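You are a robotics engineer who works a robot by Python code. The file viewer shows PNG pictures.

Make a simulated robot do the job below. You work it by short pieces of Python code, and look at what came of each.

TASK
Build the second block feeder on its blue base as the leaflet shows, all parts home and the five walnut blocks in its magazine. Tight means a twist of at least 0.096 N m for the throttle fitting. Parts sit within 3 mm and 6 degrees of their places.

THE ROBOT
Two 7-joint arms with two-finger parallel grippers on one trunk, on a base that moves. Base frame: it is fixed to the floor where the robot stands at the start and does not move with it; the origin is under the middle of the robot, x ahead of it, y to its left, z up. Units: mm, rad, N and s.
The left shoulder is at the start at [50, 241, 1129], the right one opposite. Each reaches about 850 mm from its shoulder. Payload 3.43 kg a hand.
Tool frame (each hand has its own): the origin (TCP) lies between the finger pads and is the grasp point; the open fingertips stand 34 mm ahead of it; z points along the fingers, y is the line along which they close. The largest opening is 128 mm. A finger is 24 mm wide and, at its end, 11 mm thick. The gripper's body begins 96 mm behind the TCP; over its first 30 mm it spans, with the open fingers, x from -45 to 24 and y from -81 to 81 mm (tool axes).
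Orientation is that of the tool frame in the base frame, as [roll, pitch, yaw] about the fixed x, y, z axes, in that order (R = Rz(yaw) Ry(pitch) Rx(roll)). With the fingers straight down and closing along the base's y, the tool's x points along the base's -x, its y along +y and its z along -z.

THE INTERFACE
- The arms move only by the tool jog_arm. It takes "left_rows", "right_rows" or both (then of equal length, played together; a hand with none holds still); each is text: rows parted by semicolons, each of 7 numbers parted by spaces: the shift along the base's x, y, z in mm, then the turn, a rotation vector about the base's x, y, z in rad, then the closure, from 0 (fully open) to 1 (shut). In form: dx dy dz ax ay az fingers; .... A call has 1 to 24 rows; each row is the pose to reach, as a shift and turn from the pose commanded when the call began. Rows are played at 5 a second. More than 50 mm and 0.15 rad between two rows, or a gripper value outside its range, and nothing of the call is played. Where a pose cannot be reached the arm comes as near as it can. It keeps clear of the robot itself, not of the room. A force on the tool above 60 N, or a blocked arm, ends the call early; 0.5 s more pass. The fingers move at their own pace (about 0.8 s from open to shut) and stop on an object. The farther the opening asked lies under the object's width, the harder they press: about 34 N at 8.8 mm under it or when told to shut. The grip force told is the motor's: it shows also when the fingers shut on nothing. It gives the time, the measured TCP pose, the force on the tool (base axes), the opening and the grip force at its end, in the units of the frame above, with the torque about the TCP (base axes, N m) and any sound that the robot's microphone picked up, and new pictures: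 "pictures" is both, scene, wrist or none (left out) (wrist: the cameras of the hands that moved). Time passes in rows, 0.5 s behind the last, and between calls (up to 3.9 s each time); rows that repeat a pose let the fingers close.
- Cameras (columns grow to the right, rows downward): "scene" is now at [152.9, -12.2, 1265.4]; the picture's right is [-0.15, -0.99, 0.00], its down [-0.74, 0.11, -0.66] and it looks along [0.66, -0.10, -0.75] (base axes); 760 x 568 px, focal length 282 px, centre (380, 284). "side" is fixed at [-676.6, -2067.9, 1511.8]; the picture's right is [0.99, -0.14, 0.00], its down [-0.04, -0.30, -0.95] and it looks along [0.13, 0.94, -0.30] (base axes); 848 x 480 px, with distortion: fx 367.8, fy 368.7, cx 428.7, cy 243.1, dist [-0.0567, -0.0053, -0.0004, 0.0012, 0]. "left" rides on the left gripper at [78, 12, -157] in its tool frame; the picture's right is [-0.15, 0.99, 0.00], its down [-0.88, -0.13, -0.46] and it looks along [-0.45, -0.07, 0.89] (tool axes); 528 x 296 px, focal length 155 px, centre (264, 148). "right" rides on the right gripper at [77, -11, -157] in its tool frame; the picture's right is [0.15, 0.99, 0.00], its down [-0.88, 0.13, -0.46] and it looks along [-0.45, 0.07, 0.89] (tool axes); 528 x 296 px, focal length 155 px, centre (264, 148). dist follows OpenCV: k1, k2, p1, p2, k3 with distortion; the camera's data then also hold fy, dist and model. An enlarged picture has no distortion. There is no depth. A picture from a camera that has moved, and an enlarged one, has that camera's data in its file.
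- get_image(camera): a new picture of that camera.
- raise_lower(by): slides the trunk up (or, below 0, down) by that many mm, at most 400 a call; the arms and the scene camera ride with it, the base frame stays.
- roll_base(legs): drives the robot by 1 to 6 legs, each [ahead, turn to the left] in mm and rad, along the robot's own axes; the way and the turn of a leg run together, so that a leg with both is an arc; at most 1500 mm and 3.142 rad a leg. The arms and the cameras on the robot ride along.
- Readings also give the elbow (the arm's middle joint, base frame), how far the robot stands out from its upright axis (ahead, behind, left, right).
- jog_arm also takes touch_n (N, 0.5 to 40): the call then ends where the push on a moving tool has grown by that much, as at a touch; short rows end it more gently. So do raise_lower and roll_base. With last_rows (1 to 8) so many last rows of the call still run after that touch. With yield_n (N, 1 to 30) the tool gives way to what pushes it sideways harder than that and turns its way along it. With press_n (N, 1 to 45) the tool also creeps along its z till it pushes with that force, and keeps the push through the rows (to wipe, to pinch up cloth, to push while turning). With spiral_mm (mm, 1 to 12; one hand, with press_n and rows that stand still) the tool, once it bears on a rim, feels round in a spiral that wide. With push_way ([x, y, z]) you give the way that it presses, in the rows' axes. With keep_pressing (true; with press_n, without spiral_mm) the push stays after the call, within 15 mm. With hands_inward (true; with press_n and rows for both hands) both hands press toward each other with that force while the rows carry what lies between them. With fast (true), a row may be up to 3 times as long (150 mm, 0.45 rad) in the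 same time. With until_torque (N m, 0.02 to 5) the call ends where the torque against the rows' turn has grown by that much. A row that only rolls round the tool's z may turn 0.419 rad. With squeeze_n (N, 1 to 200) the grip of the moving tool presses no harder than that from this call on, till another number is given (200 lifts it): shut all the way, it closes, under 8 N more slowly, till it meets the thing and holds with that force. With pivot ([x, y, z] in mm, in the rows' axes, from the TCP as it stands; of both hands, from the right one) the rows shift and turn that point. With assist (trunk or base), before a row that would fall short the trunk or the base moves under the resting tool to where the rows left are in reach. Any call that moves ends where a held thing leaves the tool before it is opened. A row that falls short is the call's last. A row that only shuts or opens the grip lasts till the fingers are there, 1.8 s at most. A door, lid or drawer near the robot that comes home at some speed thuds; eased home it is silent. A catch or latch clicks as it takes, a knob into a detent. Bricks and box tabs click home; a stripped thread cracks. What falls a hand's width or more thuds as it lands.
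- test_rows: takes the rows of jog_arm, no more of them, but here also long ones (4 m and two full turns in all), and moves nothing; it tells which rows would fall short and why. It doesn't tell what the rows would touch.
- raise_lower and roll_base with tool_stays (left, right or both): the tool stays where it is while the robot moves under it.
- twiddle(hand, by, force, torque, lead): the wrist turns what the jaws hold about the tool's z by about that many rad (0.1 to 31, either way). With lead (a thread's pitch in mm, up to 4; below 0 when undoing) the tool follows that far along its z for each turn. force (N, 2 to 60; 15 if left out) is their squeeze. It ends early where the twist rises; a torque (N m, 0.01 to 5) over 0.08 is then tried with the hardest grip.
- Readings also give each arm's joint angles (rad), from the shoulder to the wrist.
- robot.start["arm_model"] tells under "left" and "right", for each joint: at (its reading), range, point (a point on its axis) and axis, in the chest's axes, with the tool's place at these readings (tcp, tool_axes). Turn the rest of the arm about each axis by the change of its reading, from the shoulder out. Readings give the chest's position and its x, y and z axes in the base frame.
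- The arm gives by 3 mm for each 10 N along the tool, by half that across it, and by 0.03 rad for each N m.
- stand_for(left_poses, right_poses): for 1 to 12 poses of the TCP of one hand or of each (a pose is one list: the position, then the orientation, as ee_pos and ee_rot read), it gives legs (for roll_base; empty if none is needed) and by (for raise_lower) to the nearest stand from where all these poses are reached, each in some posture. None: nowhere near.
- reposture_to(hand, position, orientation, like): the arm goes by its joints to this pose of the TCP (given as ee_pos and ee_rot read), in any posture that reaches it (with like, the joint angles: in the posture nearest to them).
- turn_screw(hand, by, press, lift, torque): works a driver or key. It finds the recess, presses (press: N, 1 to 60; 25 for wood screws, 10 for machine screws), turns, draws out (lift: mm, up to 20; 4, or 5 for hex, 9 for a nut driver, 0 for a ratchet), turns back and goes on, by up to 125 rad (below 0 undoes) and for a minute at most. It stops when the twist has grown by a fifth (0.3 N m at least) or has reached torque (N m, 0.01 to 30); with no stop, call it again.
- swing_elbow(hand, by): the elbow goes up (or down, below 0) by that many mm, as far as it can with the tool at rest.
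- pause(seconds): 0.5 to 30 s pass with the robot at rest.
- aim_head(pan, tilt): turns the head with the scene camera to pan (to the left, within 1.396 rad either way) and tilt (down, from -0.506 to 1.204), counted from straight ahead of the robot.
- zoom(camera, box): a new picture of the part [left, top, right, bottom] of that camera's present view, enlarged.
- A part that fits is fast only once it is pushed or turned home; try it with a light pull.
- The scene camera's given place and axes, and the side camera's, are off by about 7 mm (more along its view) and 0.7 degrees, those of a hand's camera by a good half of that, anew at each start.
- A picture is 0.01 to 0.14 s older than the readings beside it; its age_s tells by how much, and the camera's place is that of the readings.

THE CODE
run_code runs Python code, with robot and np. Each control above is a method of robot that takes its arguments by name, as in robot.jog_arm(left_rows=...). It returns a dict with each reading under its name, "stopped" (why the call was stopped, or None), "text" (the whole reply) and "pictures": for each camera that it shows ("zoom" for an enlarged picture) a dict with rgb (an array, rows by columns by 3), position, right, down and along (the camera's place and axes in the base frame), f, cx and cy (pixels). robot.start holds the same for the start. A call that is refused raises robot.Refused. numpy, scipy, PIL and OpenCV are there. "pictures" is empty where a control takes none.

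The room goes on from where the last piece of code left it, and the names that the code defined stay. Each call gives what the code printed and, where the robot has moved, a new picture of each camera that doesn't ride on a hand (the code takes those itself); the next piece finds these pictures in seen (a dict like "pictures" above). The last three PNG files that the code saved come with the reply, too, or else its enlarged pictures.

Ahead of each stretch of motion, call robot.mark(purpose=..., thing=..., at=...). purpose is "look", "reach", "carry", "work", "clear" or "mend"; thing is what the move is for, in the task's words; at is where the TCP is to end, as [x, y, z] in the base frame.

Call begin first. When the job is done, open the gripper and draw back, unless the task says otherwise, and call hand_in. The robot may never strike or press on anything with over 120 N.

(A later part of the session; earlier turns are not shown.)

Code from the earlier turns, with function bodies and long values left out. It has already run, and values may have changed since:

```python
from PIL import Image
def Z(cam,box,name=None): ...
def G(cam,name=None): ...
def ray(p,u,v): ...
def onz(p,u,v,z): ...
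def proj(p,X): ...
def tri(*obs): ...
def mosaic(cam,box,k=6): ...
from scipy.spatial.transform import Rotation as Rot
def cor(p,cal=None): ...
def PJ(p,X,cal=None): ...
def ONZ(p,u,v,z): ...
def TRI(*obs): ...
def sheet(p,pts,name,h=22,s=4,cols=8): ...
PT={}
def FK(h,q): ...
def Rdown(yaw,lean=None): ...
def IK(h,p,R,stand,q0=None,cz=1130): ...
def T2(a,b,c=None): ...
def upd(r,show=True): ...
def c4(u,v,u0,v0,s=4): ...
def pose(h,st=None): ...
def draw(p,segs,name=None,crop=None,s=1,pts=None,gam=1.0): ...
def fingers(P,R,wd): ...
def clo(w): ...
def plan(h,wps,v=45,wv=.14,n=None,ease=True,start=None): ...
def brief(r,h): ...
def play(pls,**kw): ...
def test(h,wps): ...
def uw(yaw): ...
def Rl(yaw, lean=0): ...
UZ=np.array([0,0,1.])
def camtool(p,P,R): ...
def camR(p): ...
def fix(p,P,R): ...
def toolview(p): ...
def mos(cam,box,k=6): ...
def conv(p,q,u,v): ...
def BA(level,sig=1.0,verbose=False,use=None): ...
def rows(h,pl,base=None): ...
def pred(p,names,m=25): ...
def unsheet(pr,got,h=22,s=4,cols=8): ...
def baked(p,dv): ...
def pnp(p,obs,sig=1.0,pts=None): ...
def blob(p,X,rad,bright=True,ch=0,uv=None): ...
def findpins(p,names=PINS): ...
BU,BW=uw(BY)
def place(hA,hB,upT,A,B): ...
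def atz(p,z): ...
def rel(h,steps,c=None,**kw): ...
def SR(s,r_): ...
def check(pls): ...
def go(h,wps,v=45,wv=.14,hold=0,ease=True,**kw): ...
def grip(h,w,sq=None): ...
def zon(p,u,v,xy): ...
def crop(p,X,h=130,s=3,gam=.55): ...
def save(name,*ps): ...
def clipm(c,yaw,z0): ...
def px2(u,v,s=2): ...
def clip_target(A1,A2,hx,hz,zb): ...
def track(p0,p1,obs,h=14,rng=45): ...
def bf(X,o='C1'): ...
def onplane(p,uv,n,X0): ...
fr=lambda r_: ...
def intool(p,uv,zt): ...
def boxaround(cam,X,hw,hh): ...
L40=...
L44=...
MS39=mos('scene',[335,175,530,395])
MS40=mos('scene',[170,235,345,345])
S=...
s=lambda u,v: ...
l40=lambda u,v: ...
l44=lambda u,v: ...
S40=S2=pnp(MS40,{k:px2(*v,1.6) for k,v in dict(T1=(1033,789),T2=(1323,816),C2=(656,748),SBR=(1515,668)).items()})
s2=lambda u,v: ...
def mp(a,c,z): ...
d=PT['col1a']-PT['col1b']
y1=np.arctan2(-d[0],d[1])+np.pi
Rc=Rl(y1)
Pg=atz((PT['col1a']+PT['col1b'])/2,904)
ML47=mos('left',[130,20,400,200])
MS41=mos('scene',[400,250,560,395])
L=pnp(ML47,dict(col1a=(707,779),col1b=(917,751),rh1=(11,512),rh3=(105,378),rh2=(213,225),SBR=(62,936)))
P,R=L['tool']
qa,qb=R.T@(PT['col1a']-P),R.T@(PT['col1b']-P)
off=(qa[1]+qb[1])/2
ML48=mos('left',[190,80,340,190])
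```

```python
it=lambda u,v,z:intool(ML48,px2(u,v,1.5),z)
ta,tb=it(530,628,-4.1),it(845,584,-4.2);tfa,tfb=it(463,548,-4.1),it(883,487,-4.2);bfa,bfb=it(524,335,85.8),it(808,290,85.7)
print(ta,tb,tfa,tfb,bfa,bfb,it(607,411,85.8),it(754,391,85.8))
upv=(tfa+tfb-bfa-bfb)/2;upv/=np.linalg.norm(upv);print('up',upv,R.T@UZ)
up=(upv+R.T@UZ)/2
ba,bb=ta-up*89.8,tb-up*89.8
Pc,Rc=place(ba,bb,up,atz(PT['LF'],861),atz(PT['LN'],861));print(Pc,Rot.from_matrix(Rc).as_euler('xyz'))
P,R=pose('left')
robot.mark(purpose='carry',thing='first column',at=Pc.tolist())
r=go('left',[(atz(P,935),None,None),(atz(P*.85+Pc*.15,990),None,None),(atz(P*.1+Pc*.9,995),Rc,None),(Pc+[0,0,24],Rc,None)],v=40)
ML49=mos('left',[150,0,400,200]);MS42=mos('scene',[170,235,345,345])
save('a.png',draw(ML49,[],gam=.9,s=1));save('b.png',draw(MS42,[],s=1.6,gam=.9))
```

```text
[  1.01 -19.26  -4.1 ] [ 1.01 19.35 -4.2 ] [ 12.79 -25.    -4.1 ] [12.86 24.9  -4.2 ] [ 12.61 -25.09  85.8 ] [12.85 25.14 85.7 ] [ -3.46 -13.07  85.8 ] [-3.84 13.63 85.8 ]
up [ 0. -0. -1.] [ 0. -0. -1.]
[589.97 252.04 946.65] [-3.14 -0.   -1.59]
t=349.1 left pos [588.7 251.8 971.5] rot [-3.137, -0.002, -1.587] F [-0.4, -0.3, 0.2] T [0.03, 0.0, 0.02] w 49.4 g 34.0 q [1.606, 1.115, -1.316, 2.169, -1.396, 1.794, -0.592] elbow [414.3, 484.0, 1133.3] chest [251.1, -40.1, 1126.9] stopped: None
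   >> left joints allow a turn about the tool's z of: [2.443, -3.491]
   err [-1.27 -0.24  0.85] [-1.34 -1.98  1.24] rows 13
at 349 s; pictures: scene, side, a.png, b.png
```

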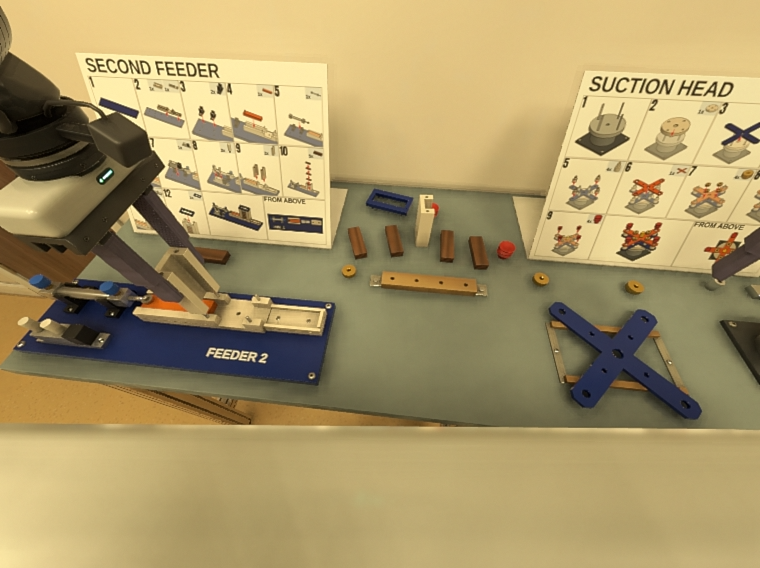

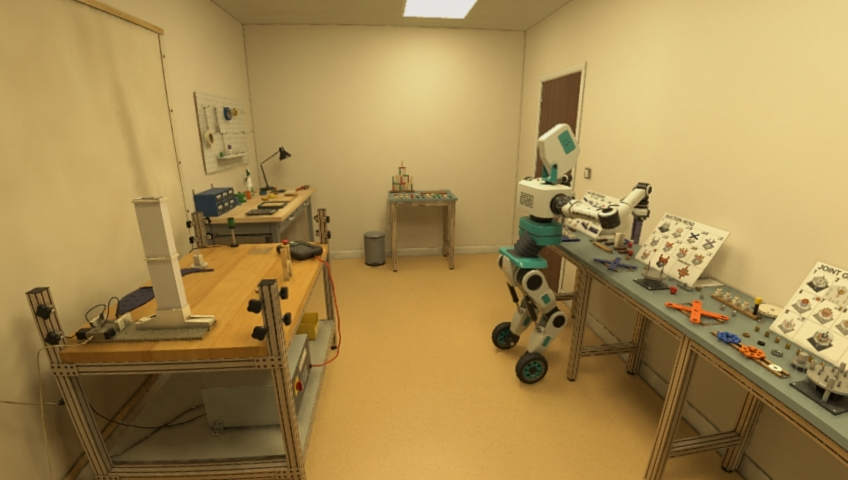

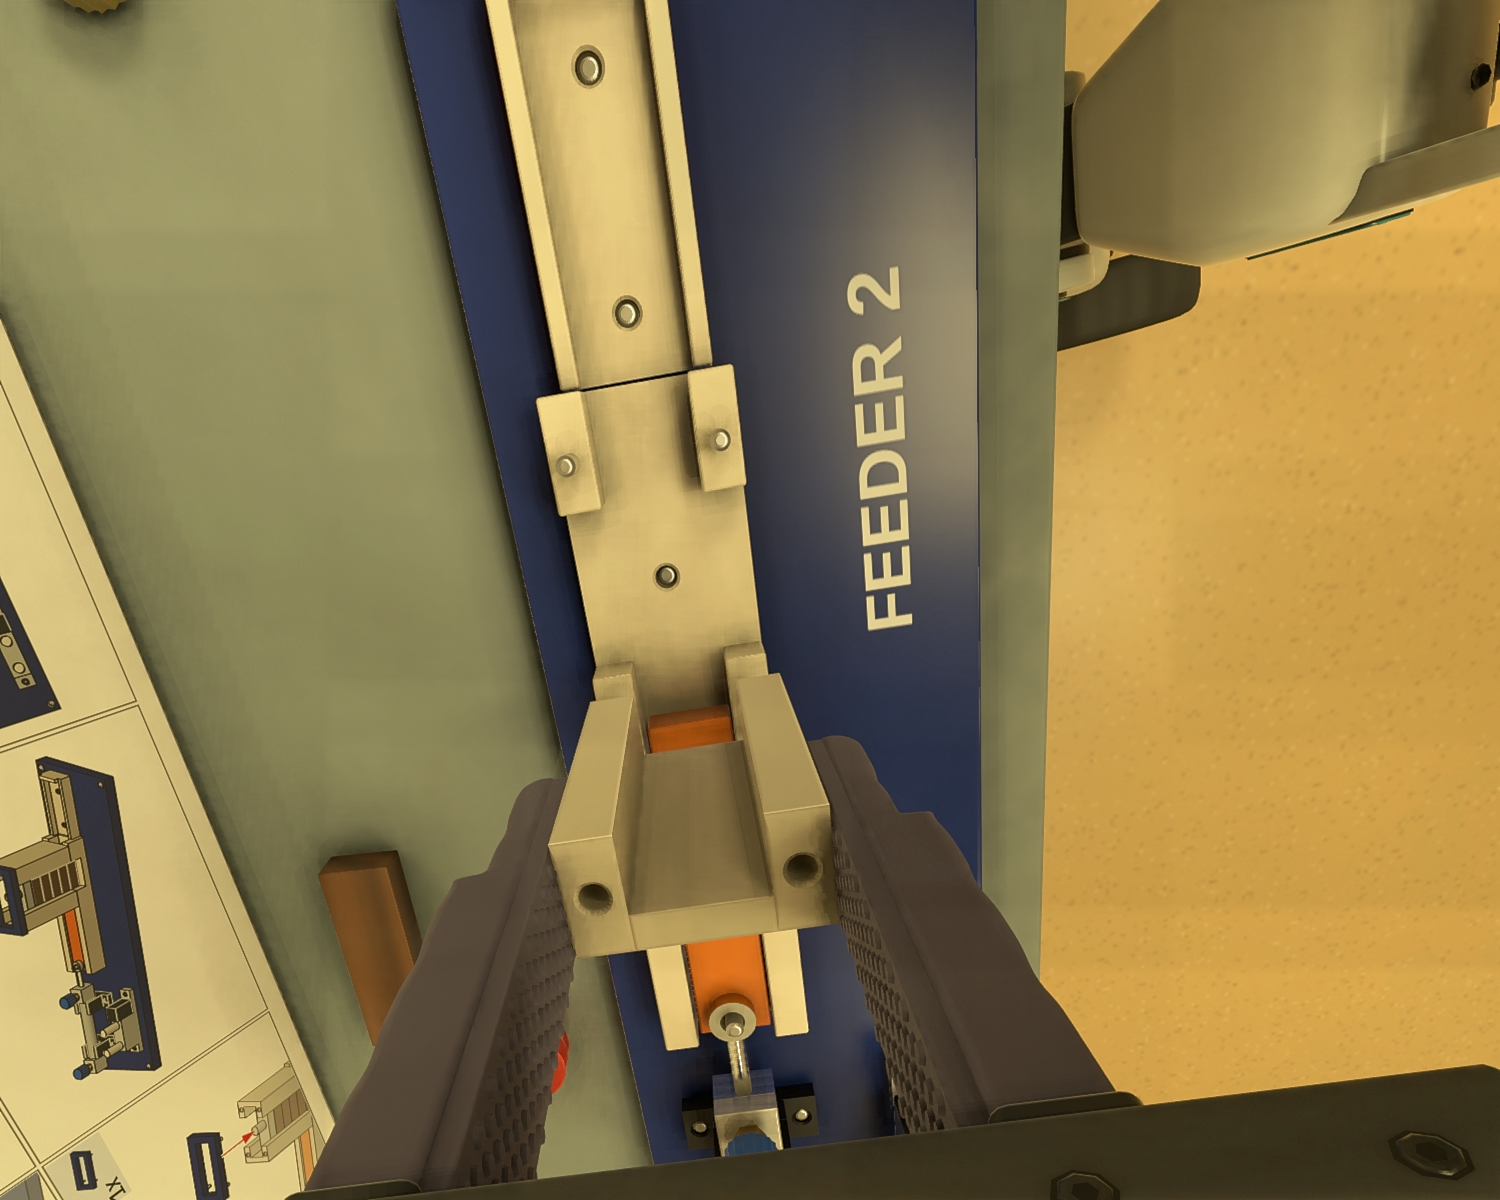

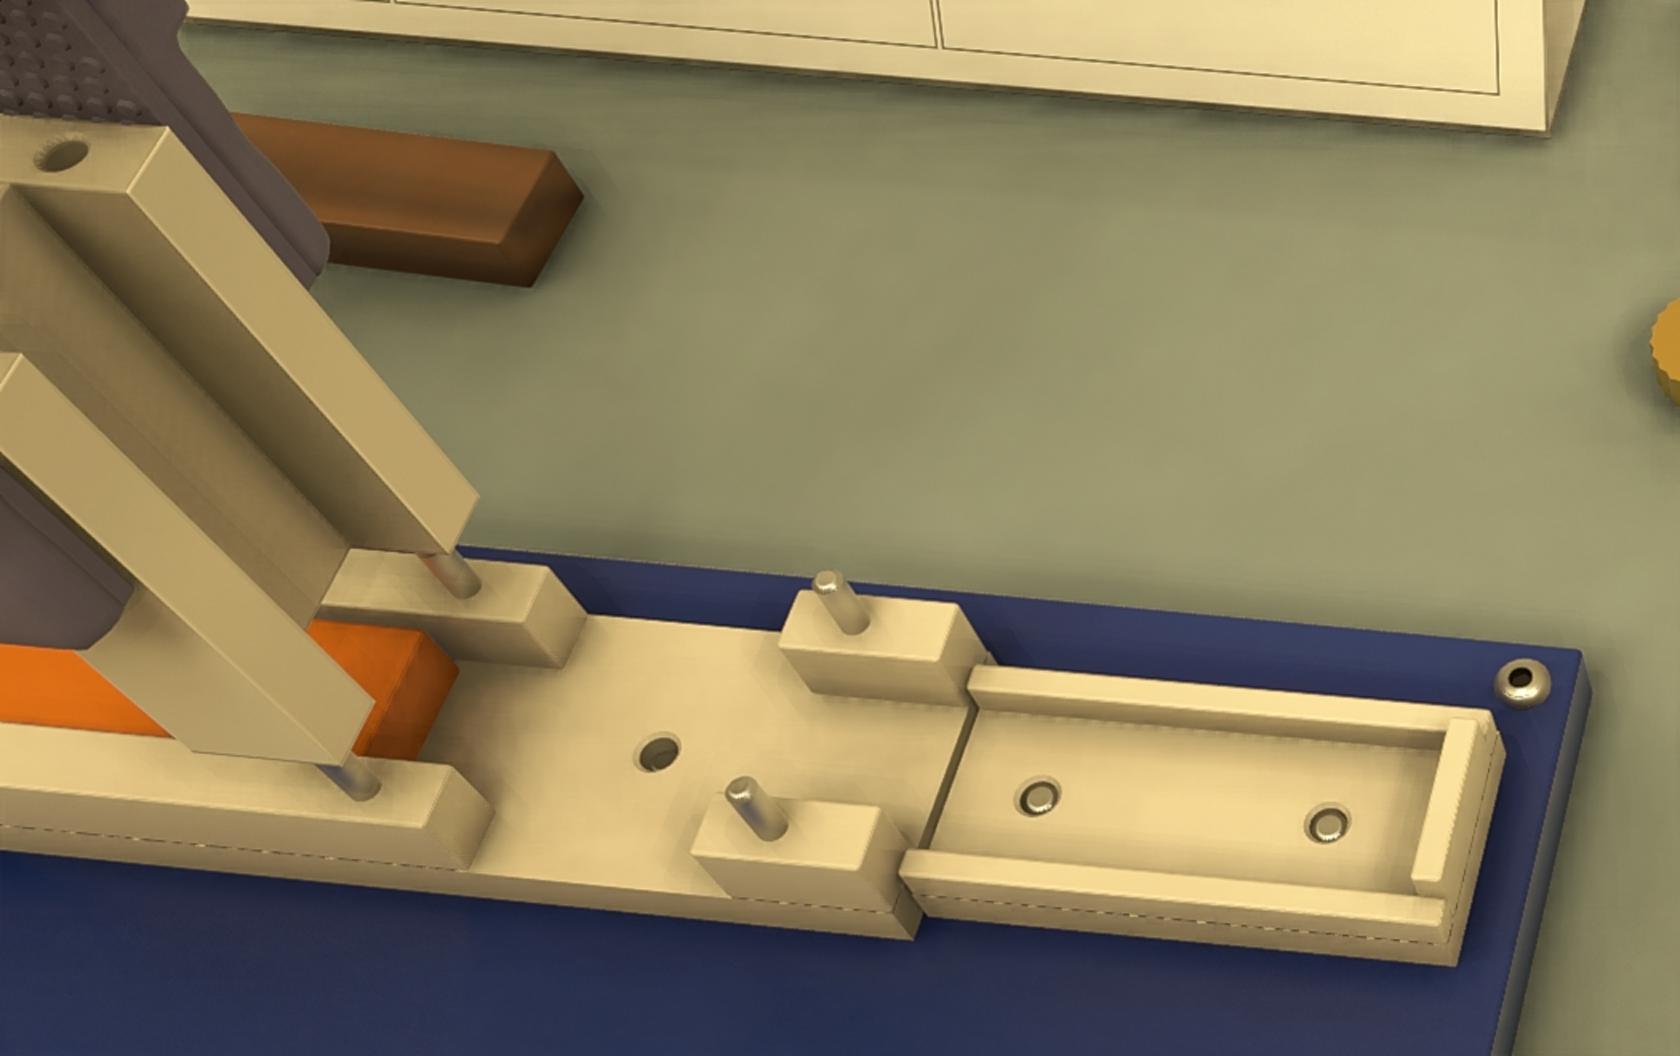

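```python
L=pnp(ML49,dict(T2=(589,67),T1=(627,313),C2=(667,575),RF=(566,467),RN=(722,440),B2=(699,1127),B1=(802,1115)))
S=pnp(MS42,{k:px2(*v,1.6) for k,v in dict(T1=(1040,797),T2=(1329,825),SBR=(1519,677),RF=(826,579),RN=(740,787)).items()})
s=lambda u,v:(S,*px2(u,v,1.6));c2=bf(PT['C2'])*[1,1,0]
P,R=L['tool'];print(P,Pc-P,Rot.from_matrix(Rc@R.T).as_rotvec())
print('holes',bf(P+R@ba)-c2,bf(P+R@bb)-c2)
for n,a,b in [('foot far',(590,702),(479,496)),('foot far in',(632,697),(447,553)),('foot near in',(737,679),(374,703)),('foot near',(779,673),(342,765)),('wall far',(593,680),(546,566)),('wall near',(767,654),(420,826)),('RF',(566,467),(826,579)),('RN',(722,440),(740,787)),('top far',(549,846),(166,127)),('tophole',(595,897),(61,154))]:
    X,e=TRI((L,*a),s(*b));print(n,bf(X)-c2,e)
```

```text
pnp left dv [ 0.57 -0.03  0.78] [-0.08  1.03 -0.89] res {'T2': [0.2, 0.3], 'T1': [0.0, -0.1], 'C2': [-0.2, 0.2], 'RF': [-0.6, -0.5], 'RN': [0.0, 0.3], 'B2': [1.9, -0.1], 'B1': [-0.3, -0.2]}
pnp scene dv [ 0.61  0.18 -0.35] [ 0.04  0.57 -0.72] res {'T1': [0.4, 0.2], 'T2': [-0.1, 0.3], 'SBR': [0.3, -1.2], 'RF': [0.4, 0.0], 'RN': [-0.8, 0.5]}
[588.3  252.26 970.75] [  1.67  -0.22 -24.1 ] [ 0.  0. -0.]
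holes [ 34.07  17.73 885.13] [ 33.97 -20.88 885.08]
foot far [ 22.41  23.43 884.7 ] [0.2, 0.2]
foot far in [ 22.77  12.22 884.74] [0.2, 0.2]
foot near in [ 22.13 -15.65 884.72] [0.1, 0.1]
foot near [ 22.18 -26.63 884.72] [0.1, 0.1]
wall far [ 22.42  24.62 861.4 ] [0.2, 0.2]
wall near [ 22.35 -25.29 861.41] [0.1, 0.1]
RF [-33.91  19.32 875.05] [0.1, 0.1]
RN [-34.12 -19.34 875.08] [0.1, 0.1]
top far [ 22.76  23.2  975.04] [0.2, 0.2]
tophole [ 34.13  16.98 975.19] [0.3, 0.3]
at 349 s; pictures: none, as the robot has not moved
```

```python
r=rel('left',[(1.25,0,-z) for z in (3,6.5,9.5,12,15,19,23,26,29,32,34)],touch_n=28)
ML50=mos('left',[150,0,400,200]);MS43=mos('scene',[170,235,345,345])
save('b.png',draw(MS43,[],s=1.6,gam=.9))
```

```text
t=351.5 left pos [588.7 251.  947.9] rot [-3.136, 0.006, -1.586] F [-2.6, 2.8, 23.0] T [0.1, 0.34, 0.0] w 49.4 g 33.8 q [1.55, 1.117, -1.342, 2.18, -1.461, 1.751, -0.597] elbow [411.6, 489.8, 1126.9] chest [250.3, -39.6, 1127.5] stopped: None
   >> left joints allow a turn about the tool's z of: [2.269, -3.491]
at 352 s; pictures: scene, side, b.png
```

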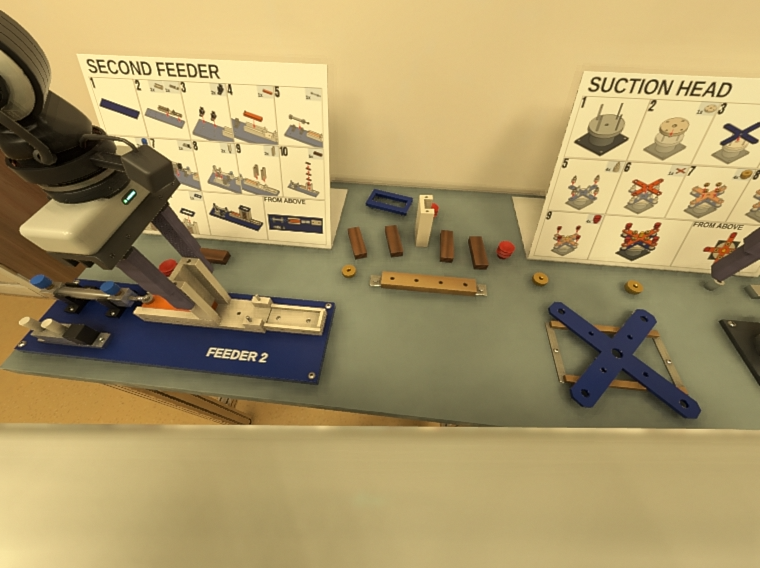

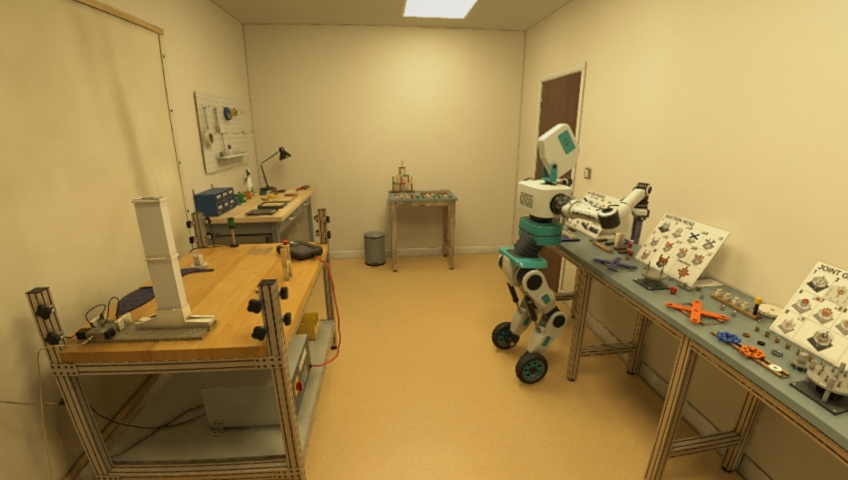

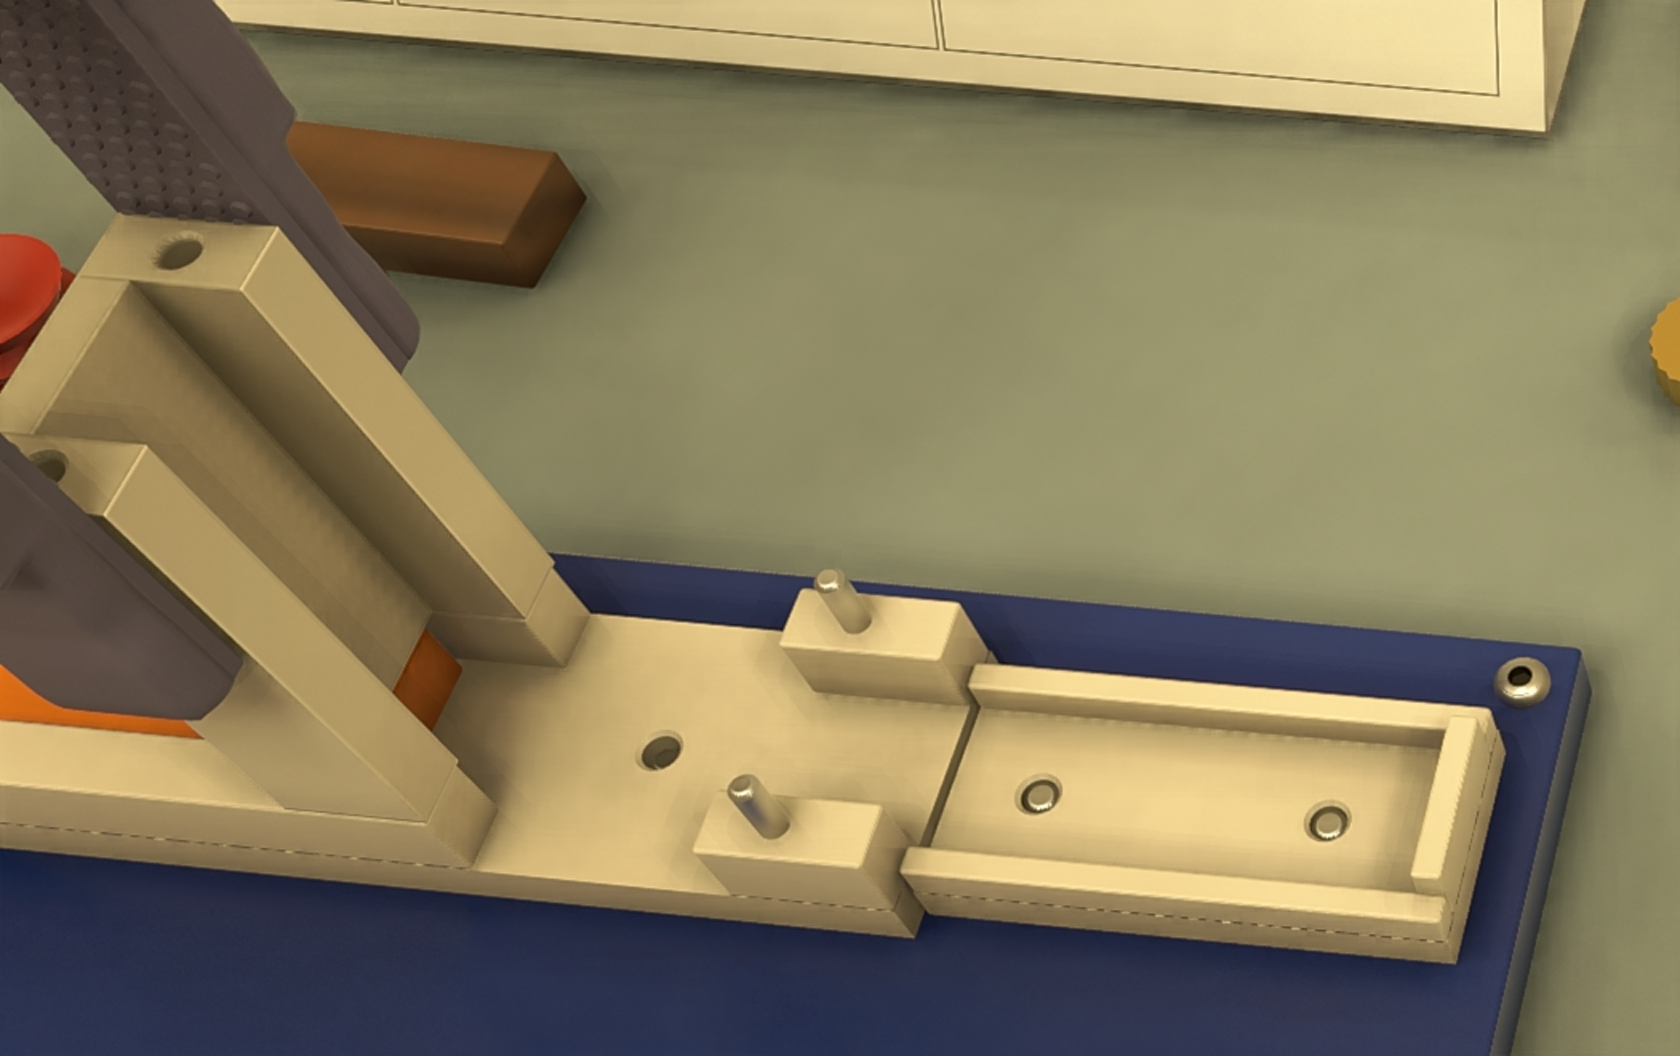

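```python
L=pnp(ML50,track(ML49,ML50,dict(T2=(589,67),T1=(627,313),C2=(667,575),RF=(566,467),RN=(722,440),B2=(699,1127),B1=(802,1115))))
S=pnp(MS43,{k:px2(*v,1.6) for k,v in dict(T1=(1041,795),T2=(1329,823),SBR=(1519,675),RF=(828,577),RN=(742,785)).items()})
P,R=L['tool'];print(P,bf(P+R@ba)-c2,bf(P+R@bb)-c2)
for n,a,b in [('foot far',(590,702),(554,567)),('foot near',(779,673),(428,822)),('top far',(549,846),(278,228)),('top near',(829,804),(107,517)),('tophole',(595,897),(178,253))]:
    X,e=TRI((L,*a),(S,*px2(*b,1.6)));print(n,bf(X)-c2,e)
save('a.png',crop(S,mp(26,-20,861),70,7,1.3))
save('b.png',crop(L,mp(26,0,861),140,4,1.0))
print(r['text'])
```

```text
pnp left dv [-0.91  0.15  0.38] [-0.28 -0.31 -0.21] res {'T2': [-0.1, 0.3], 'T1': [0.2, -0.2], 'C2': [0.1, -0.0], 'RF': [-0.4, -0.2], 'RN': [0.0, 0.1]}
pnp scene dv [ 0.54  0.18 -0.25] [-0.01  0.53 -0.7 ] res {'T1': [0.4, 0.2], 'T2': [0.1, 0.1], 'SBR': [0.2, -1.0], 'RF': [0.2, 0.3], 'RN': [-0.7, 0.2]}
[590.3  251.23 947.5 ] [ 33.69  19.91 861.9 ] [ 33.61 -18.71 861.79]
foot far [ 22.84  25.81 858.98] [0.4, 0.4]
foot near [ 22.   -24.5  860.72] [0.1, 0.1]
top far [ 22.19  25.52 950.54] [0.1, 0.1]
top near [ 21.75 -24.74 950.3 ] [0.0, 0.0]
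tophole [ 33.5   19.17 951.15] [0.3, 0.3]
clock: 351.5
left_ee_pos: [588.7, 251.0, 947.9]
left_ee_rot: [-3.136, 0.006, -1.586]
left_contact_force: [-2.6, 2.8, 23.0]
left_torque: [0.1, 0.34, 0.0]
left_width: 49.4
left_grip_force: 33.8
left_joint angles: [1.55, 1.117, -1.342, 2.18, -1.461, 1.751, -0.597]
left_elbow: [411.6, 489.8, 1126.9]
right_ee_pos: [612.3, -461.3, 1010.3]
right_ee_rot: [-3.139, -0.002, 2.663]
right_contact_force: [0.5, 0.2, 0.4]
right_torque: [0.01, -0.01, 0.02]
right_width: 69.9
right_grip_force: 0.1
right_joint angles: [2.293, 1.571, -1.888, 1.986, -1.401, 1.946, -2.136]
right_elbow: [362.4, -584.8, 1134.6]
left joints allow a turn about the tool's z of: [2.269, -3.491]
trunk travel left (down, up): [-297.0, 104.0]
robot x, y, heading: [252.1, -40.7, 0.083]
stands out: [428.0, 280.0, 575.0, 610.0]
chest position: [250.3, -39.6, 1127.5]
chest axes: [[0.9966, 0.0819, 0.0016], [-0.0819, 0.9966, 0.0007], [-0.0015, -0.0008, 1.0]]
head pan, tilt: [0.002, 0.977]
at 352 s; pictures: a.png, b.png
```

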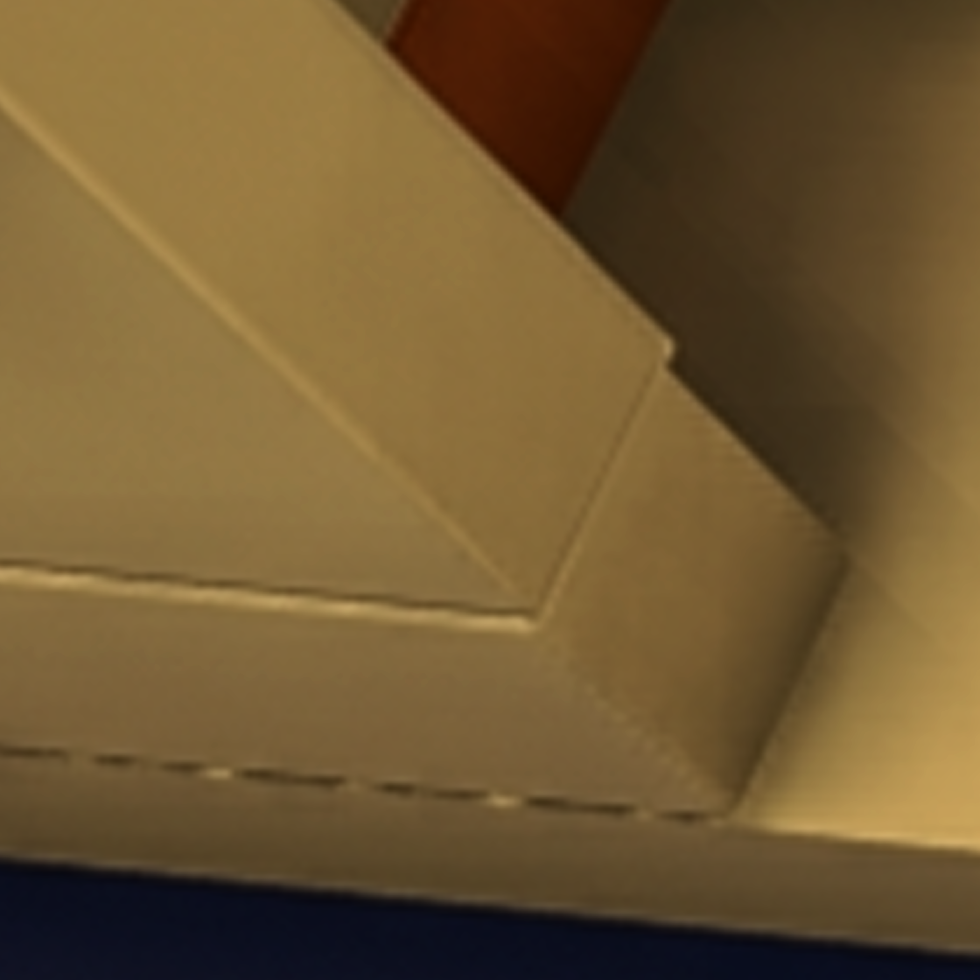

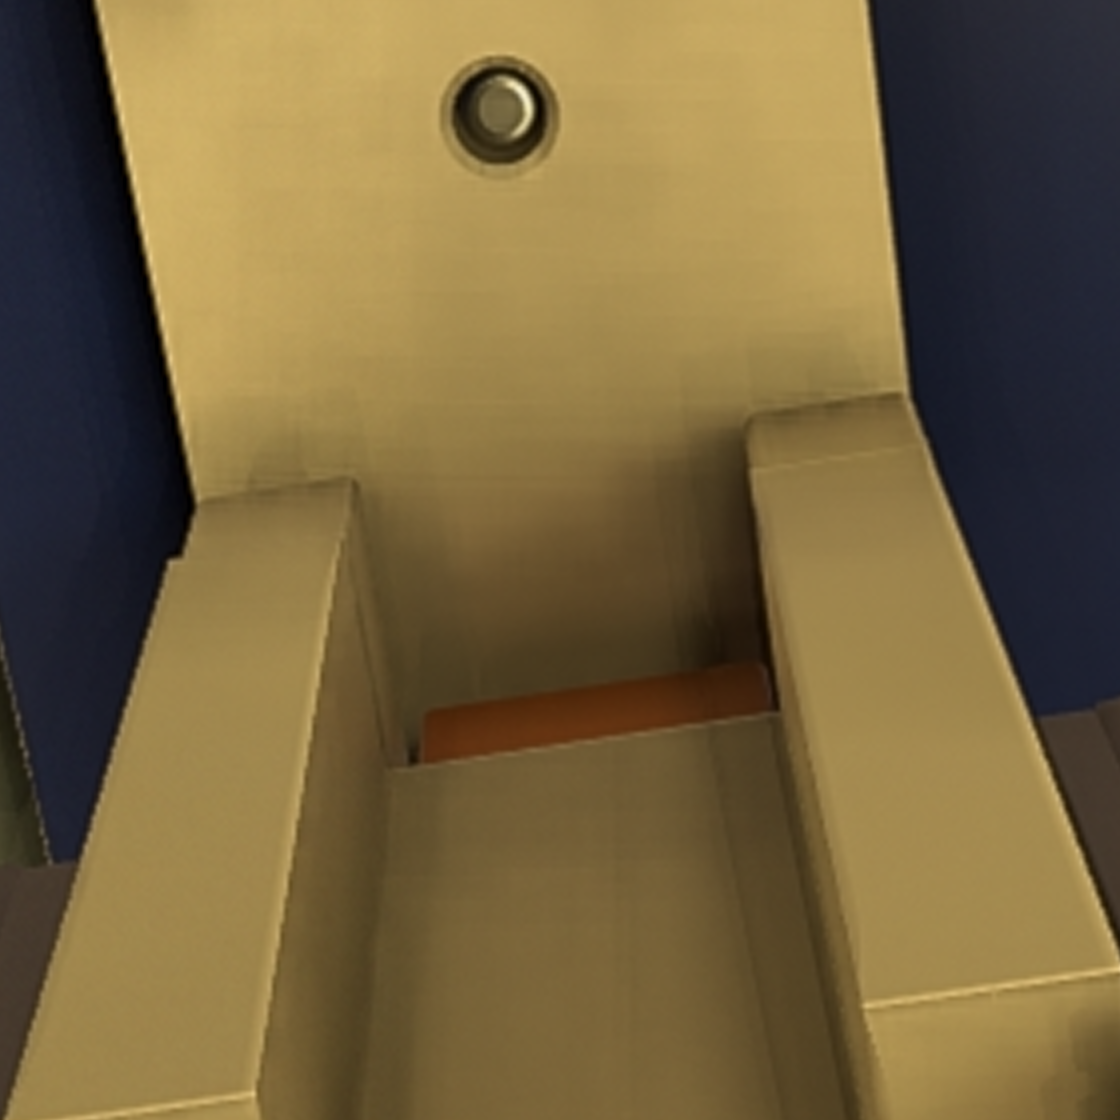

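```python
robot.mark(purpose='work',thing='first column',at=[589.7,251.5,949])
r=rel('left',[(-.3,.2,5),(-.6,.4,10),(-.9,.5,13),(-.9,.5,13),(-.9,.5,13)])
print([l for l in r['text'].split('\n') if 'force' in l or 'heard' in l])
MS44=mos('scene',[190,285,270,345])
save('b.png',draw(MS44,[],s=2.5,gam=1.2))
```

```text
t=352.6 left pos [589.2 250.5 950.3] rot [-3.137, 0.001, -1.585] F [0.2, 2.1, -1.4] T [0.08, -0.04, -0.02] w 49.4 g 33.6 q [1.555, 1.121, -1.335, 2.187, -1.452, 1.754, -0.593] elbow [411.7, 485.0, 1127.9] chest [250.9, -40.6, 1125.0] stopped: None
   >> left joints allow a turn about the tool's z of: [2.269, -3.491]
['left_contact_force: [0.2, 2.1, -1.4]', 'left_mean force: [0.19, 0.77, -0.75]', 'left_grip_force: 33.6', 'right_contact_force: [-0.1, 0.2, 0.5]', 'right_mean force: [-0.41, -0.4, 0.27]', 'right_grip_force: 0.1']
at 353 s; pictures: scene, side, b.png
```

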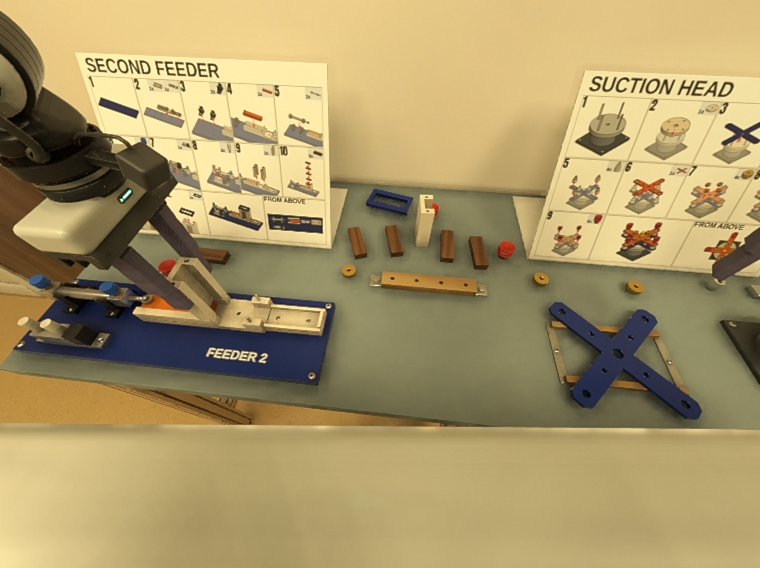

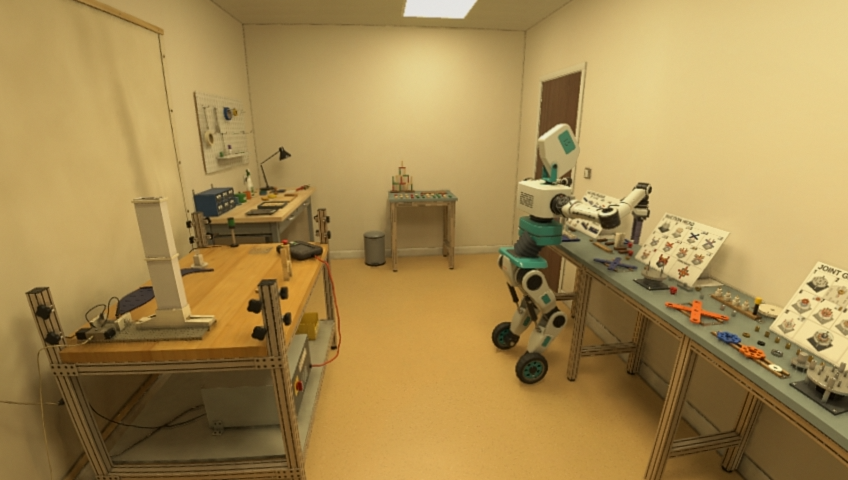

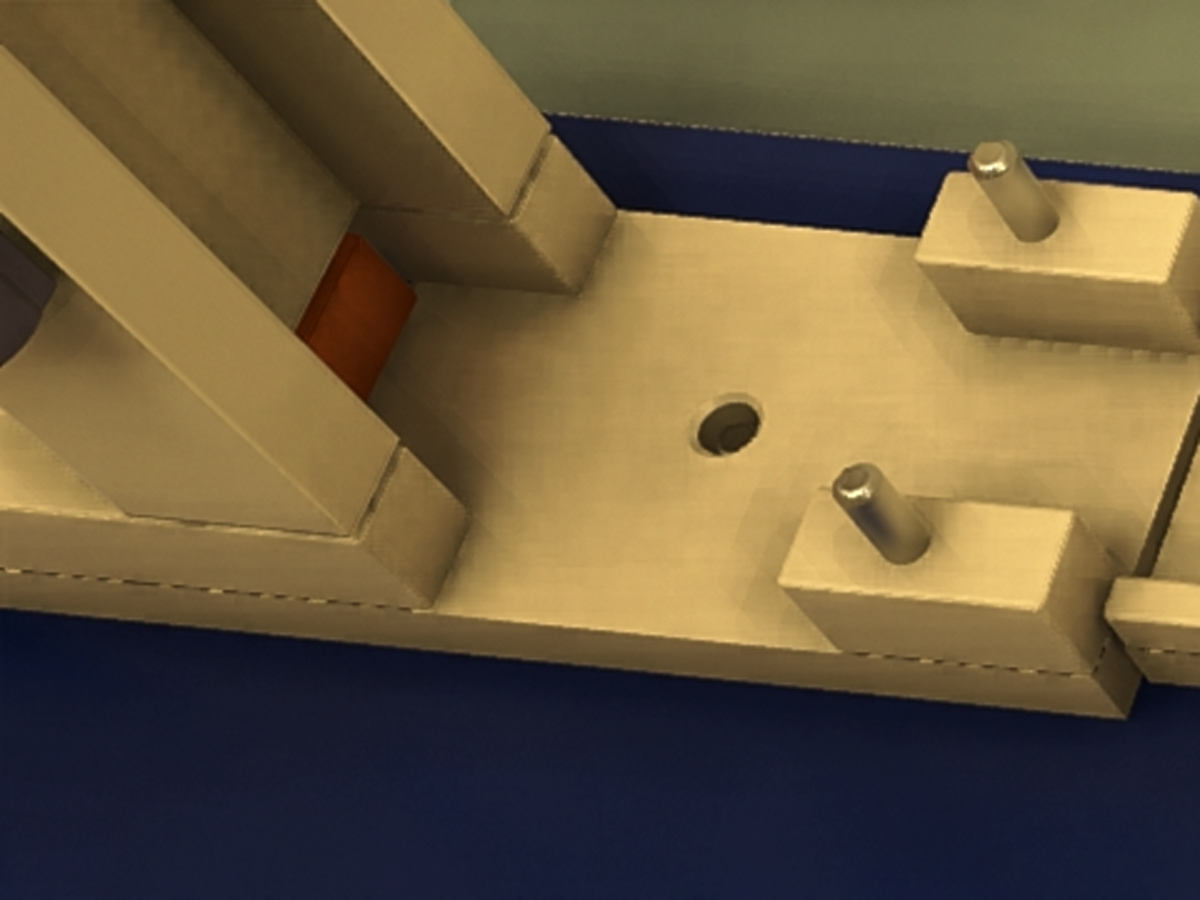

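```python
r=rel('left',[(0,0,-z) for z in (2,5,9,13,17,20)],touch_n=38)
print([l for l in r['text'].split('\n') if 'force' in l or 'heard' in l])
MS45=mos('scene',[190,285,270,345])
save('b.png',draw(MS45,[],s=2.5,gam=1.2))
```

```text
t=354.5 left pos [589.7 251.3 947.6] rot [-3.139, 0.003, -1.585] F [-1.7, 1.9, 2.0] T [0.09, 0.0, -0.01] w 49.4 g 33.9 q [1.543, 1.117, -1.33, 2.182, -1.459, 1.754, -0.595] elbow [412.9, 484.8, 1127.2] chest [250.5, -40.8, 1124.7] stopped: stopped in row 6 (left hand): the force on the tool changed by as much as was asked; the commanded pose now lies on the row's line, as far along as the tool got
   >> left joints allow a turn about the tool's z of: [2.269, -3.491] | stopped in row 6 (left hand): the force on the tool changed by as much as was asked; the commanded pose now lies on the row's line, as far along as the tool got
['left_contact_force: [-1.7, 1.9, 2.0]', 'left_grip_force: 33.9', 'right_contact_force: [0.5, 1.1, -0.5]', 'right_grip_force: 0.1', "stopped in row 6 (left hand): the force on the tool changed by as much as was asked; the commanded pose now lies on the row's line, as far along as the tool got"]
at 355 s; pictures: scene, side, b.png
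```

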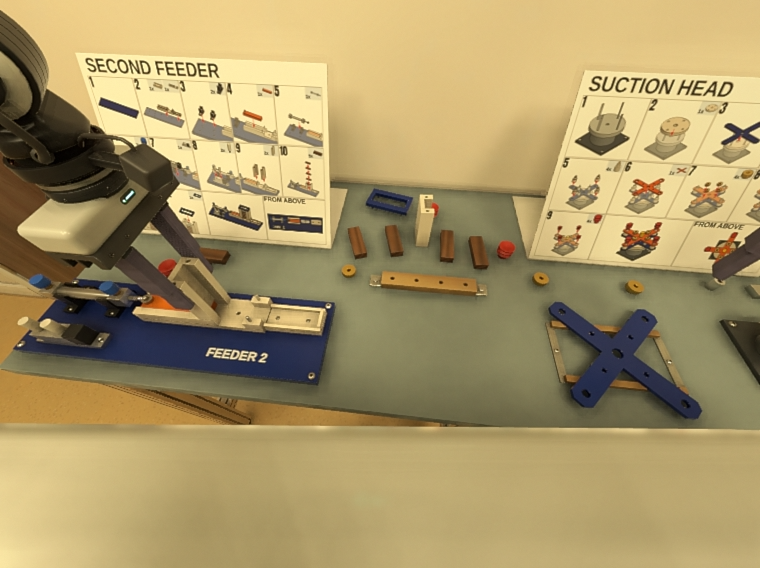

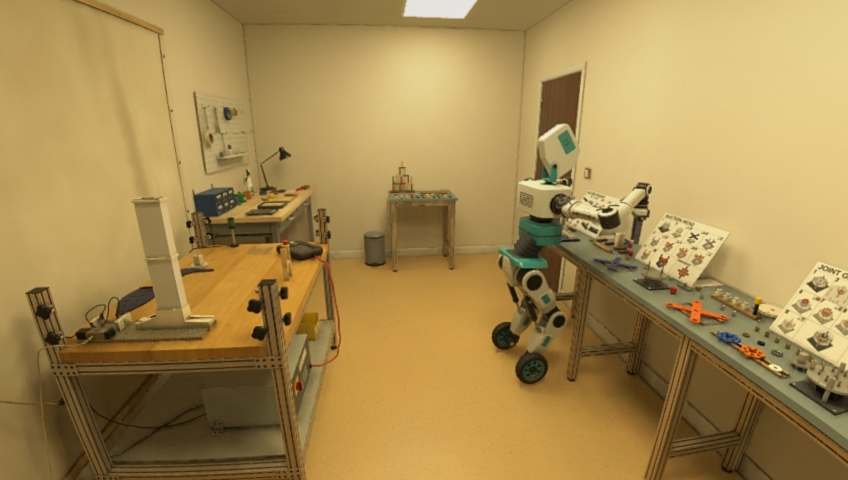

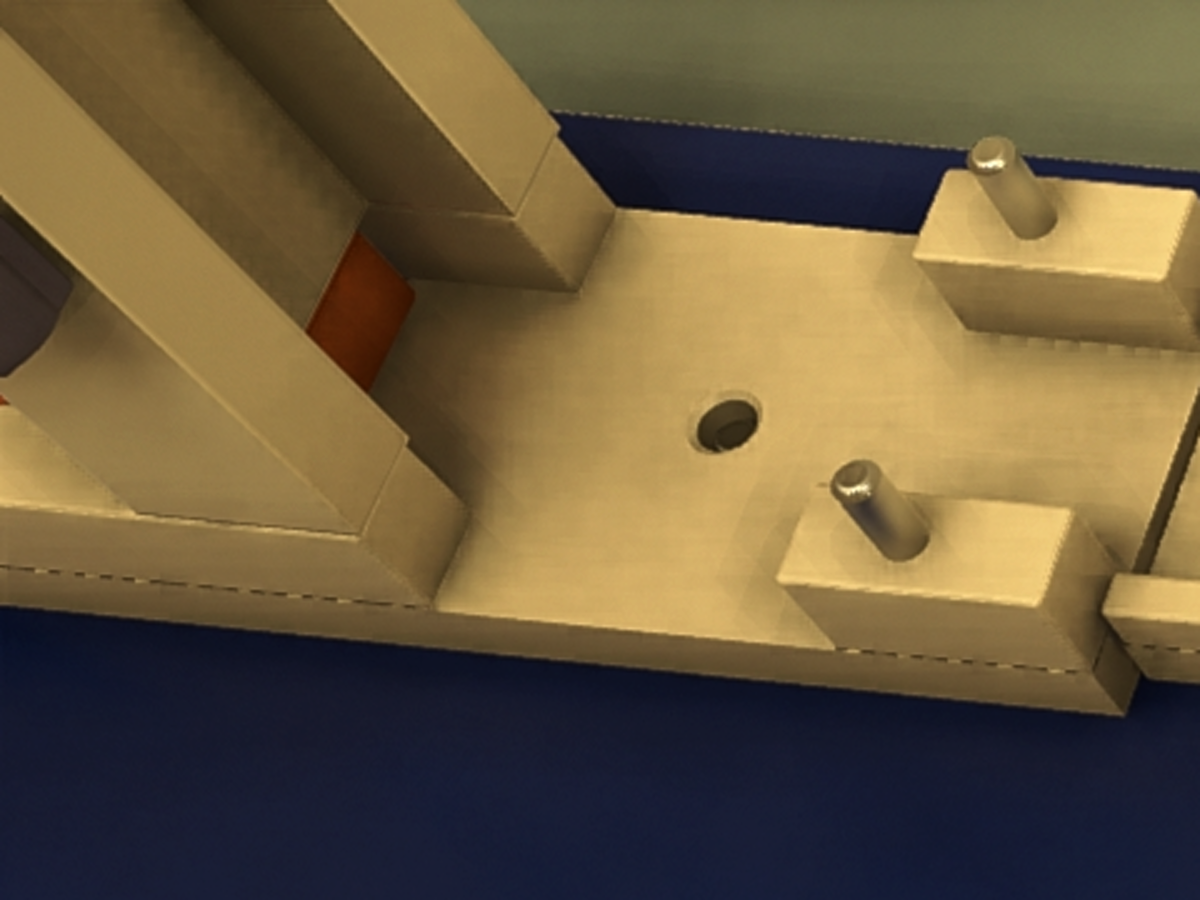

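```python
d=PT['col2a']-PT['col2b'];y2=np.arctan2(d[1],d[0])+np.pi/2;print(y2)
Rc=Rl(y2);Pg=atz((PT['col2a']+PT['col2b'])/2,905)
P,R=pose('left')
wp=[(atz(P,1000),None,clo(68)),(atz(P*.8+Pg*.2,1005),None,clo(70)),(atz(P*.08+Pg*.92,975),Rc,clo(72)),(atz(Pg,950),Rc,clo(72)),(Pg,Rc,clo(72))]
check({'left':plan('left',wp,45)})
robot.mark(purpose='clear',thing='first column',at=[590,251,1000])
rel('left',[(0,0,0)],c=clo(68))
robot.mark(purpose='reach',thing='second column',at=Pg.tolist())
r=go('left',wp,v=45)
ML51=mos('left',[130,20,400,200]);MS46=mos('scene',[170,235,345,345])
save('a.png',draw(ML51,[],gam=.8,s=1));save('b.png',draw(MS46,[],s=1.3,gam=.9))
```

```text
1.61960072892729
Traceback (most recent call last):
  File "code138", line 5, in <module>
    check({'left':plan('left',wp,45)})
    ~~~~~^^^^^^^^^^^^^^^^^^^^^^^^^^^^^
  File "code45", line 6, in check
    if 'every row is in reach' not in t: raise Exception('path test: '+t)
                                         ^^^^^^^^^^^^^^^^^^^^^^^^^^^^^^^^
Exception: path test: left hand would fall short: row 12, 13, 14 (row 12: the arm would meet the robot's body; short by 9.0 mm and 0.0 rad; no clear posture reaches the last pose from here; it does with the base 100.0 mm ahead and 0.0 to the left; it does with the tool turned by [0.017, -0.262, 0.0] rad about the base axes; with assist the robot looks for a place from which the rows are in reach)
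at 355 s; pictures: scene, side
```

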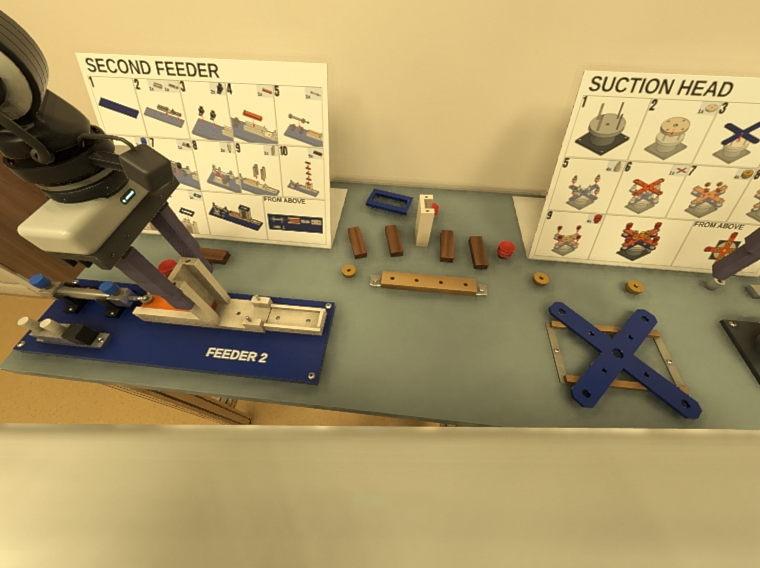

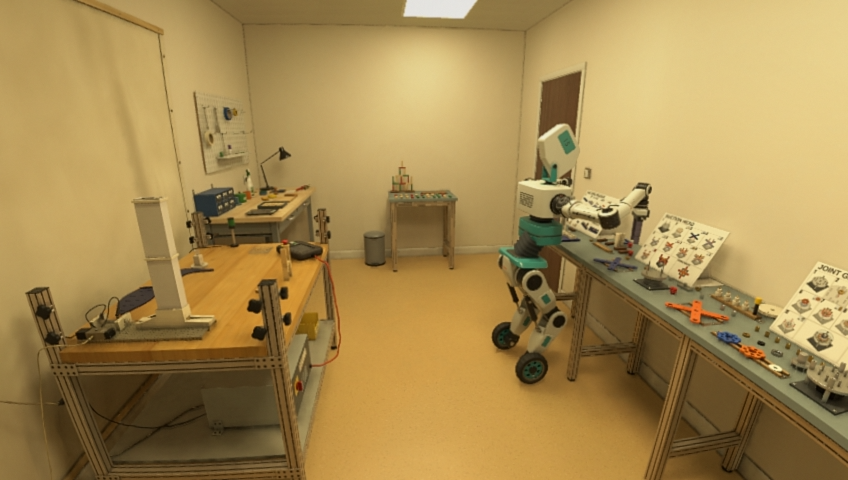

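```python
zs=Z('side',[470,230,630,400]);Image.fromarray(zs['rgb']).save('a.png');print({k:v for k,v in zs.items() if k!='rgb'},zs['rgb'].shape)
mr=mos('right',[100,0,430,200]);save('b.png',draw(mr,[],s=.7,gam=.7))
print(robot.start.get('stands out'),robot.start.keys())
```

```text
{'position': array([ -676.6, -2067.9,  1511.8]), 'right': array([ 0.99, -0.14,  0.  ]), 'down': array([-0.04, -0.3 , -0.95]), 'along': array([ 0.13,  0.94, -0.3 ]), 'f': 1015.2, 'cx': 80.9, 'cy': 36.4, 'age_s': 0.091} (482, 848, 3)
[481.0, 280.0, 378.0, 518.0] dict_keys(['stopped', 'text', 'clock', 'left_ee_pos', 'left_ee_rot', 'left_contact_force', 'left_torque', 'left_width', 'left_grip_force', 'left_joint angles', 'left_elbow', 'right_ee_pos', 'right_ee_rot', 'right_contact_force', 'right_torque', 'right_width', 'right_grip_force', 'right_joint angles', 'right_elbow', 'trunk travel left (down, up)', 'robot x, y, heading', 'stands out', 'chest position', 'chest axes', 'head pan, tilt', 'pictures', 'arm_model'])
at 355 s; pictures: a.png, b.png
```

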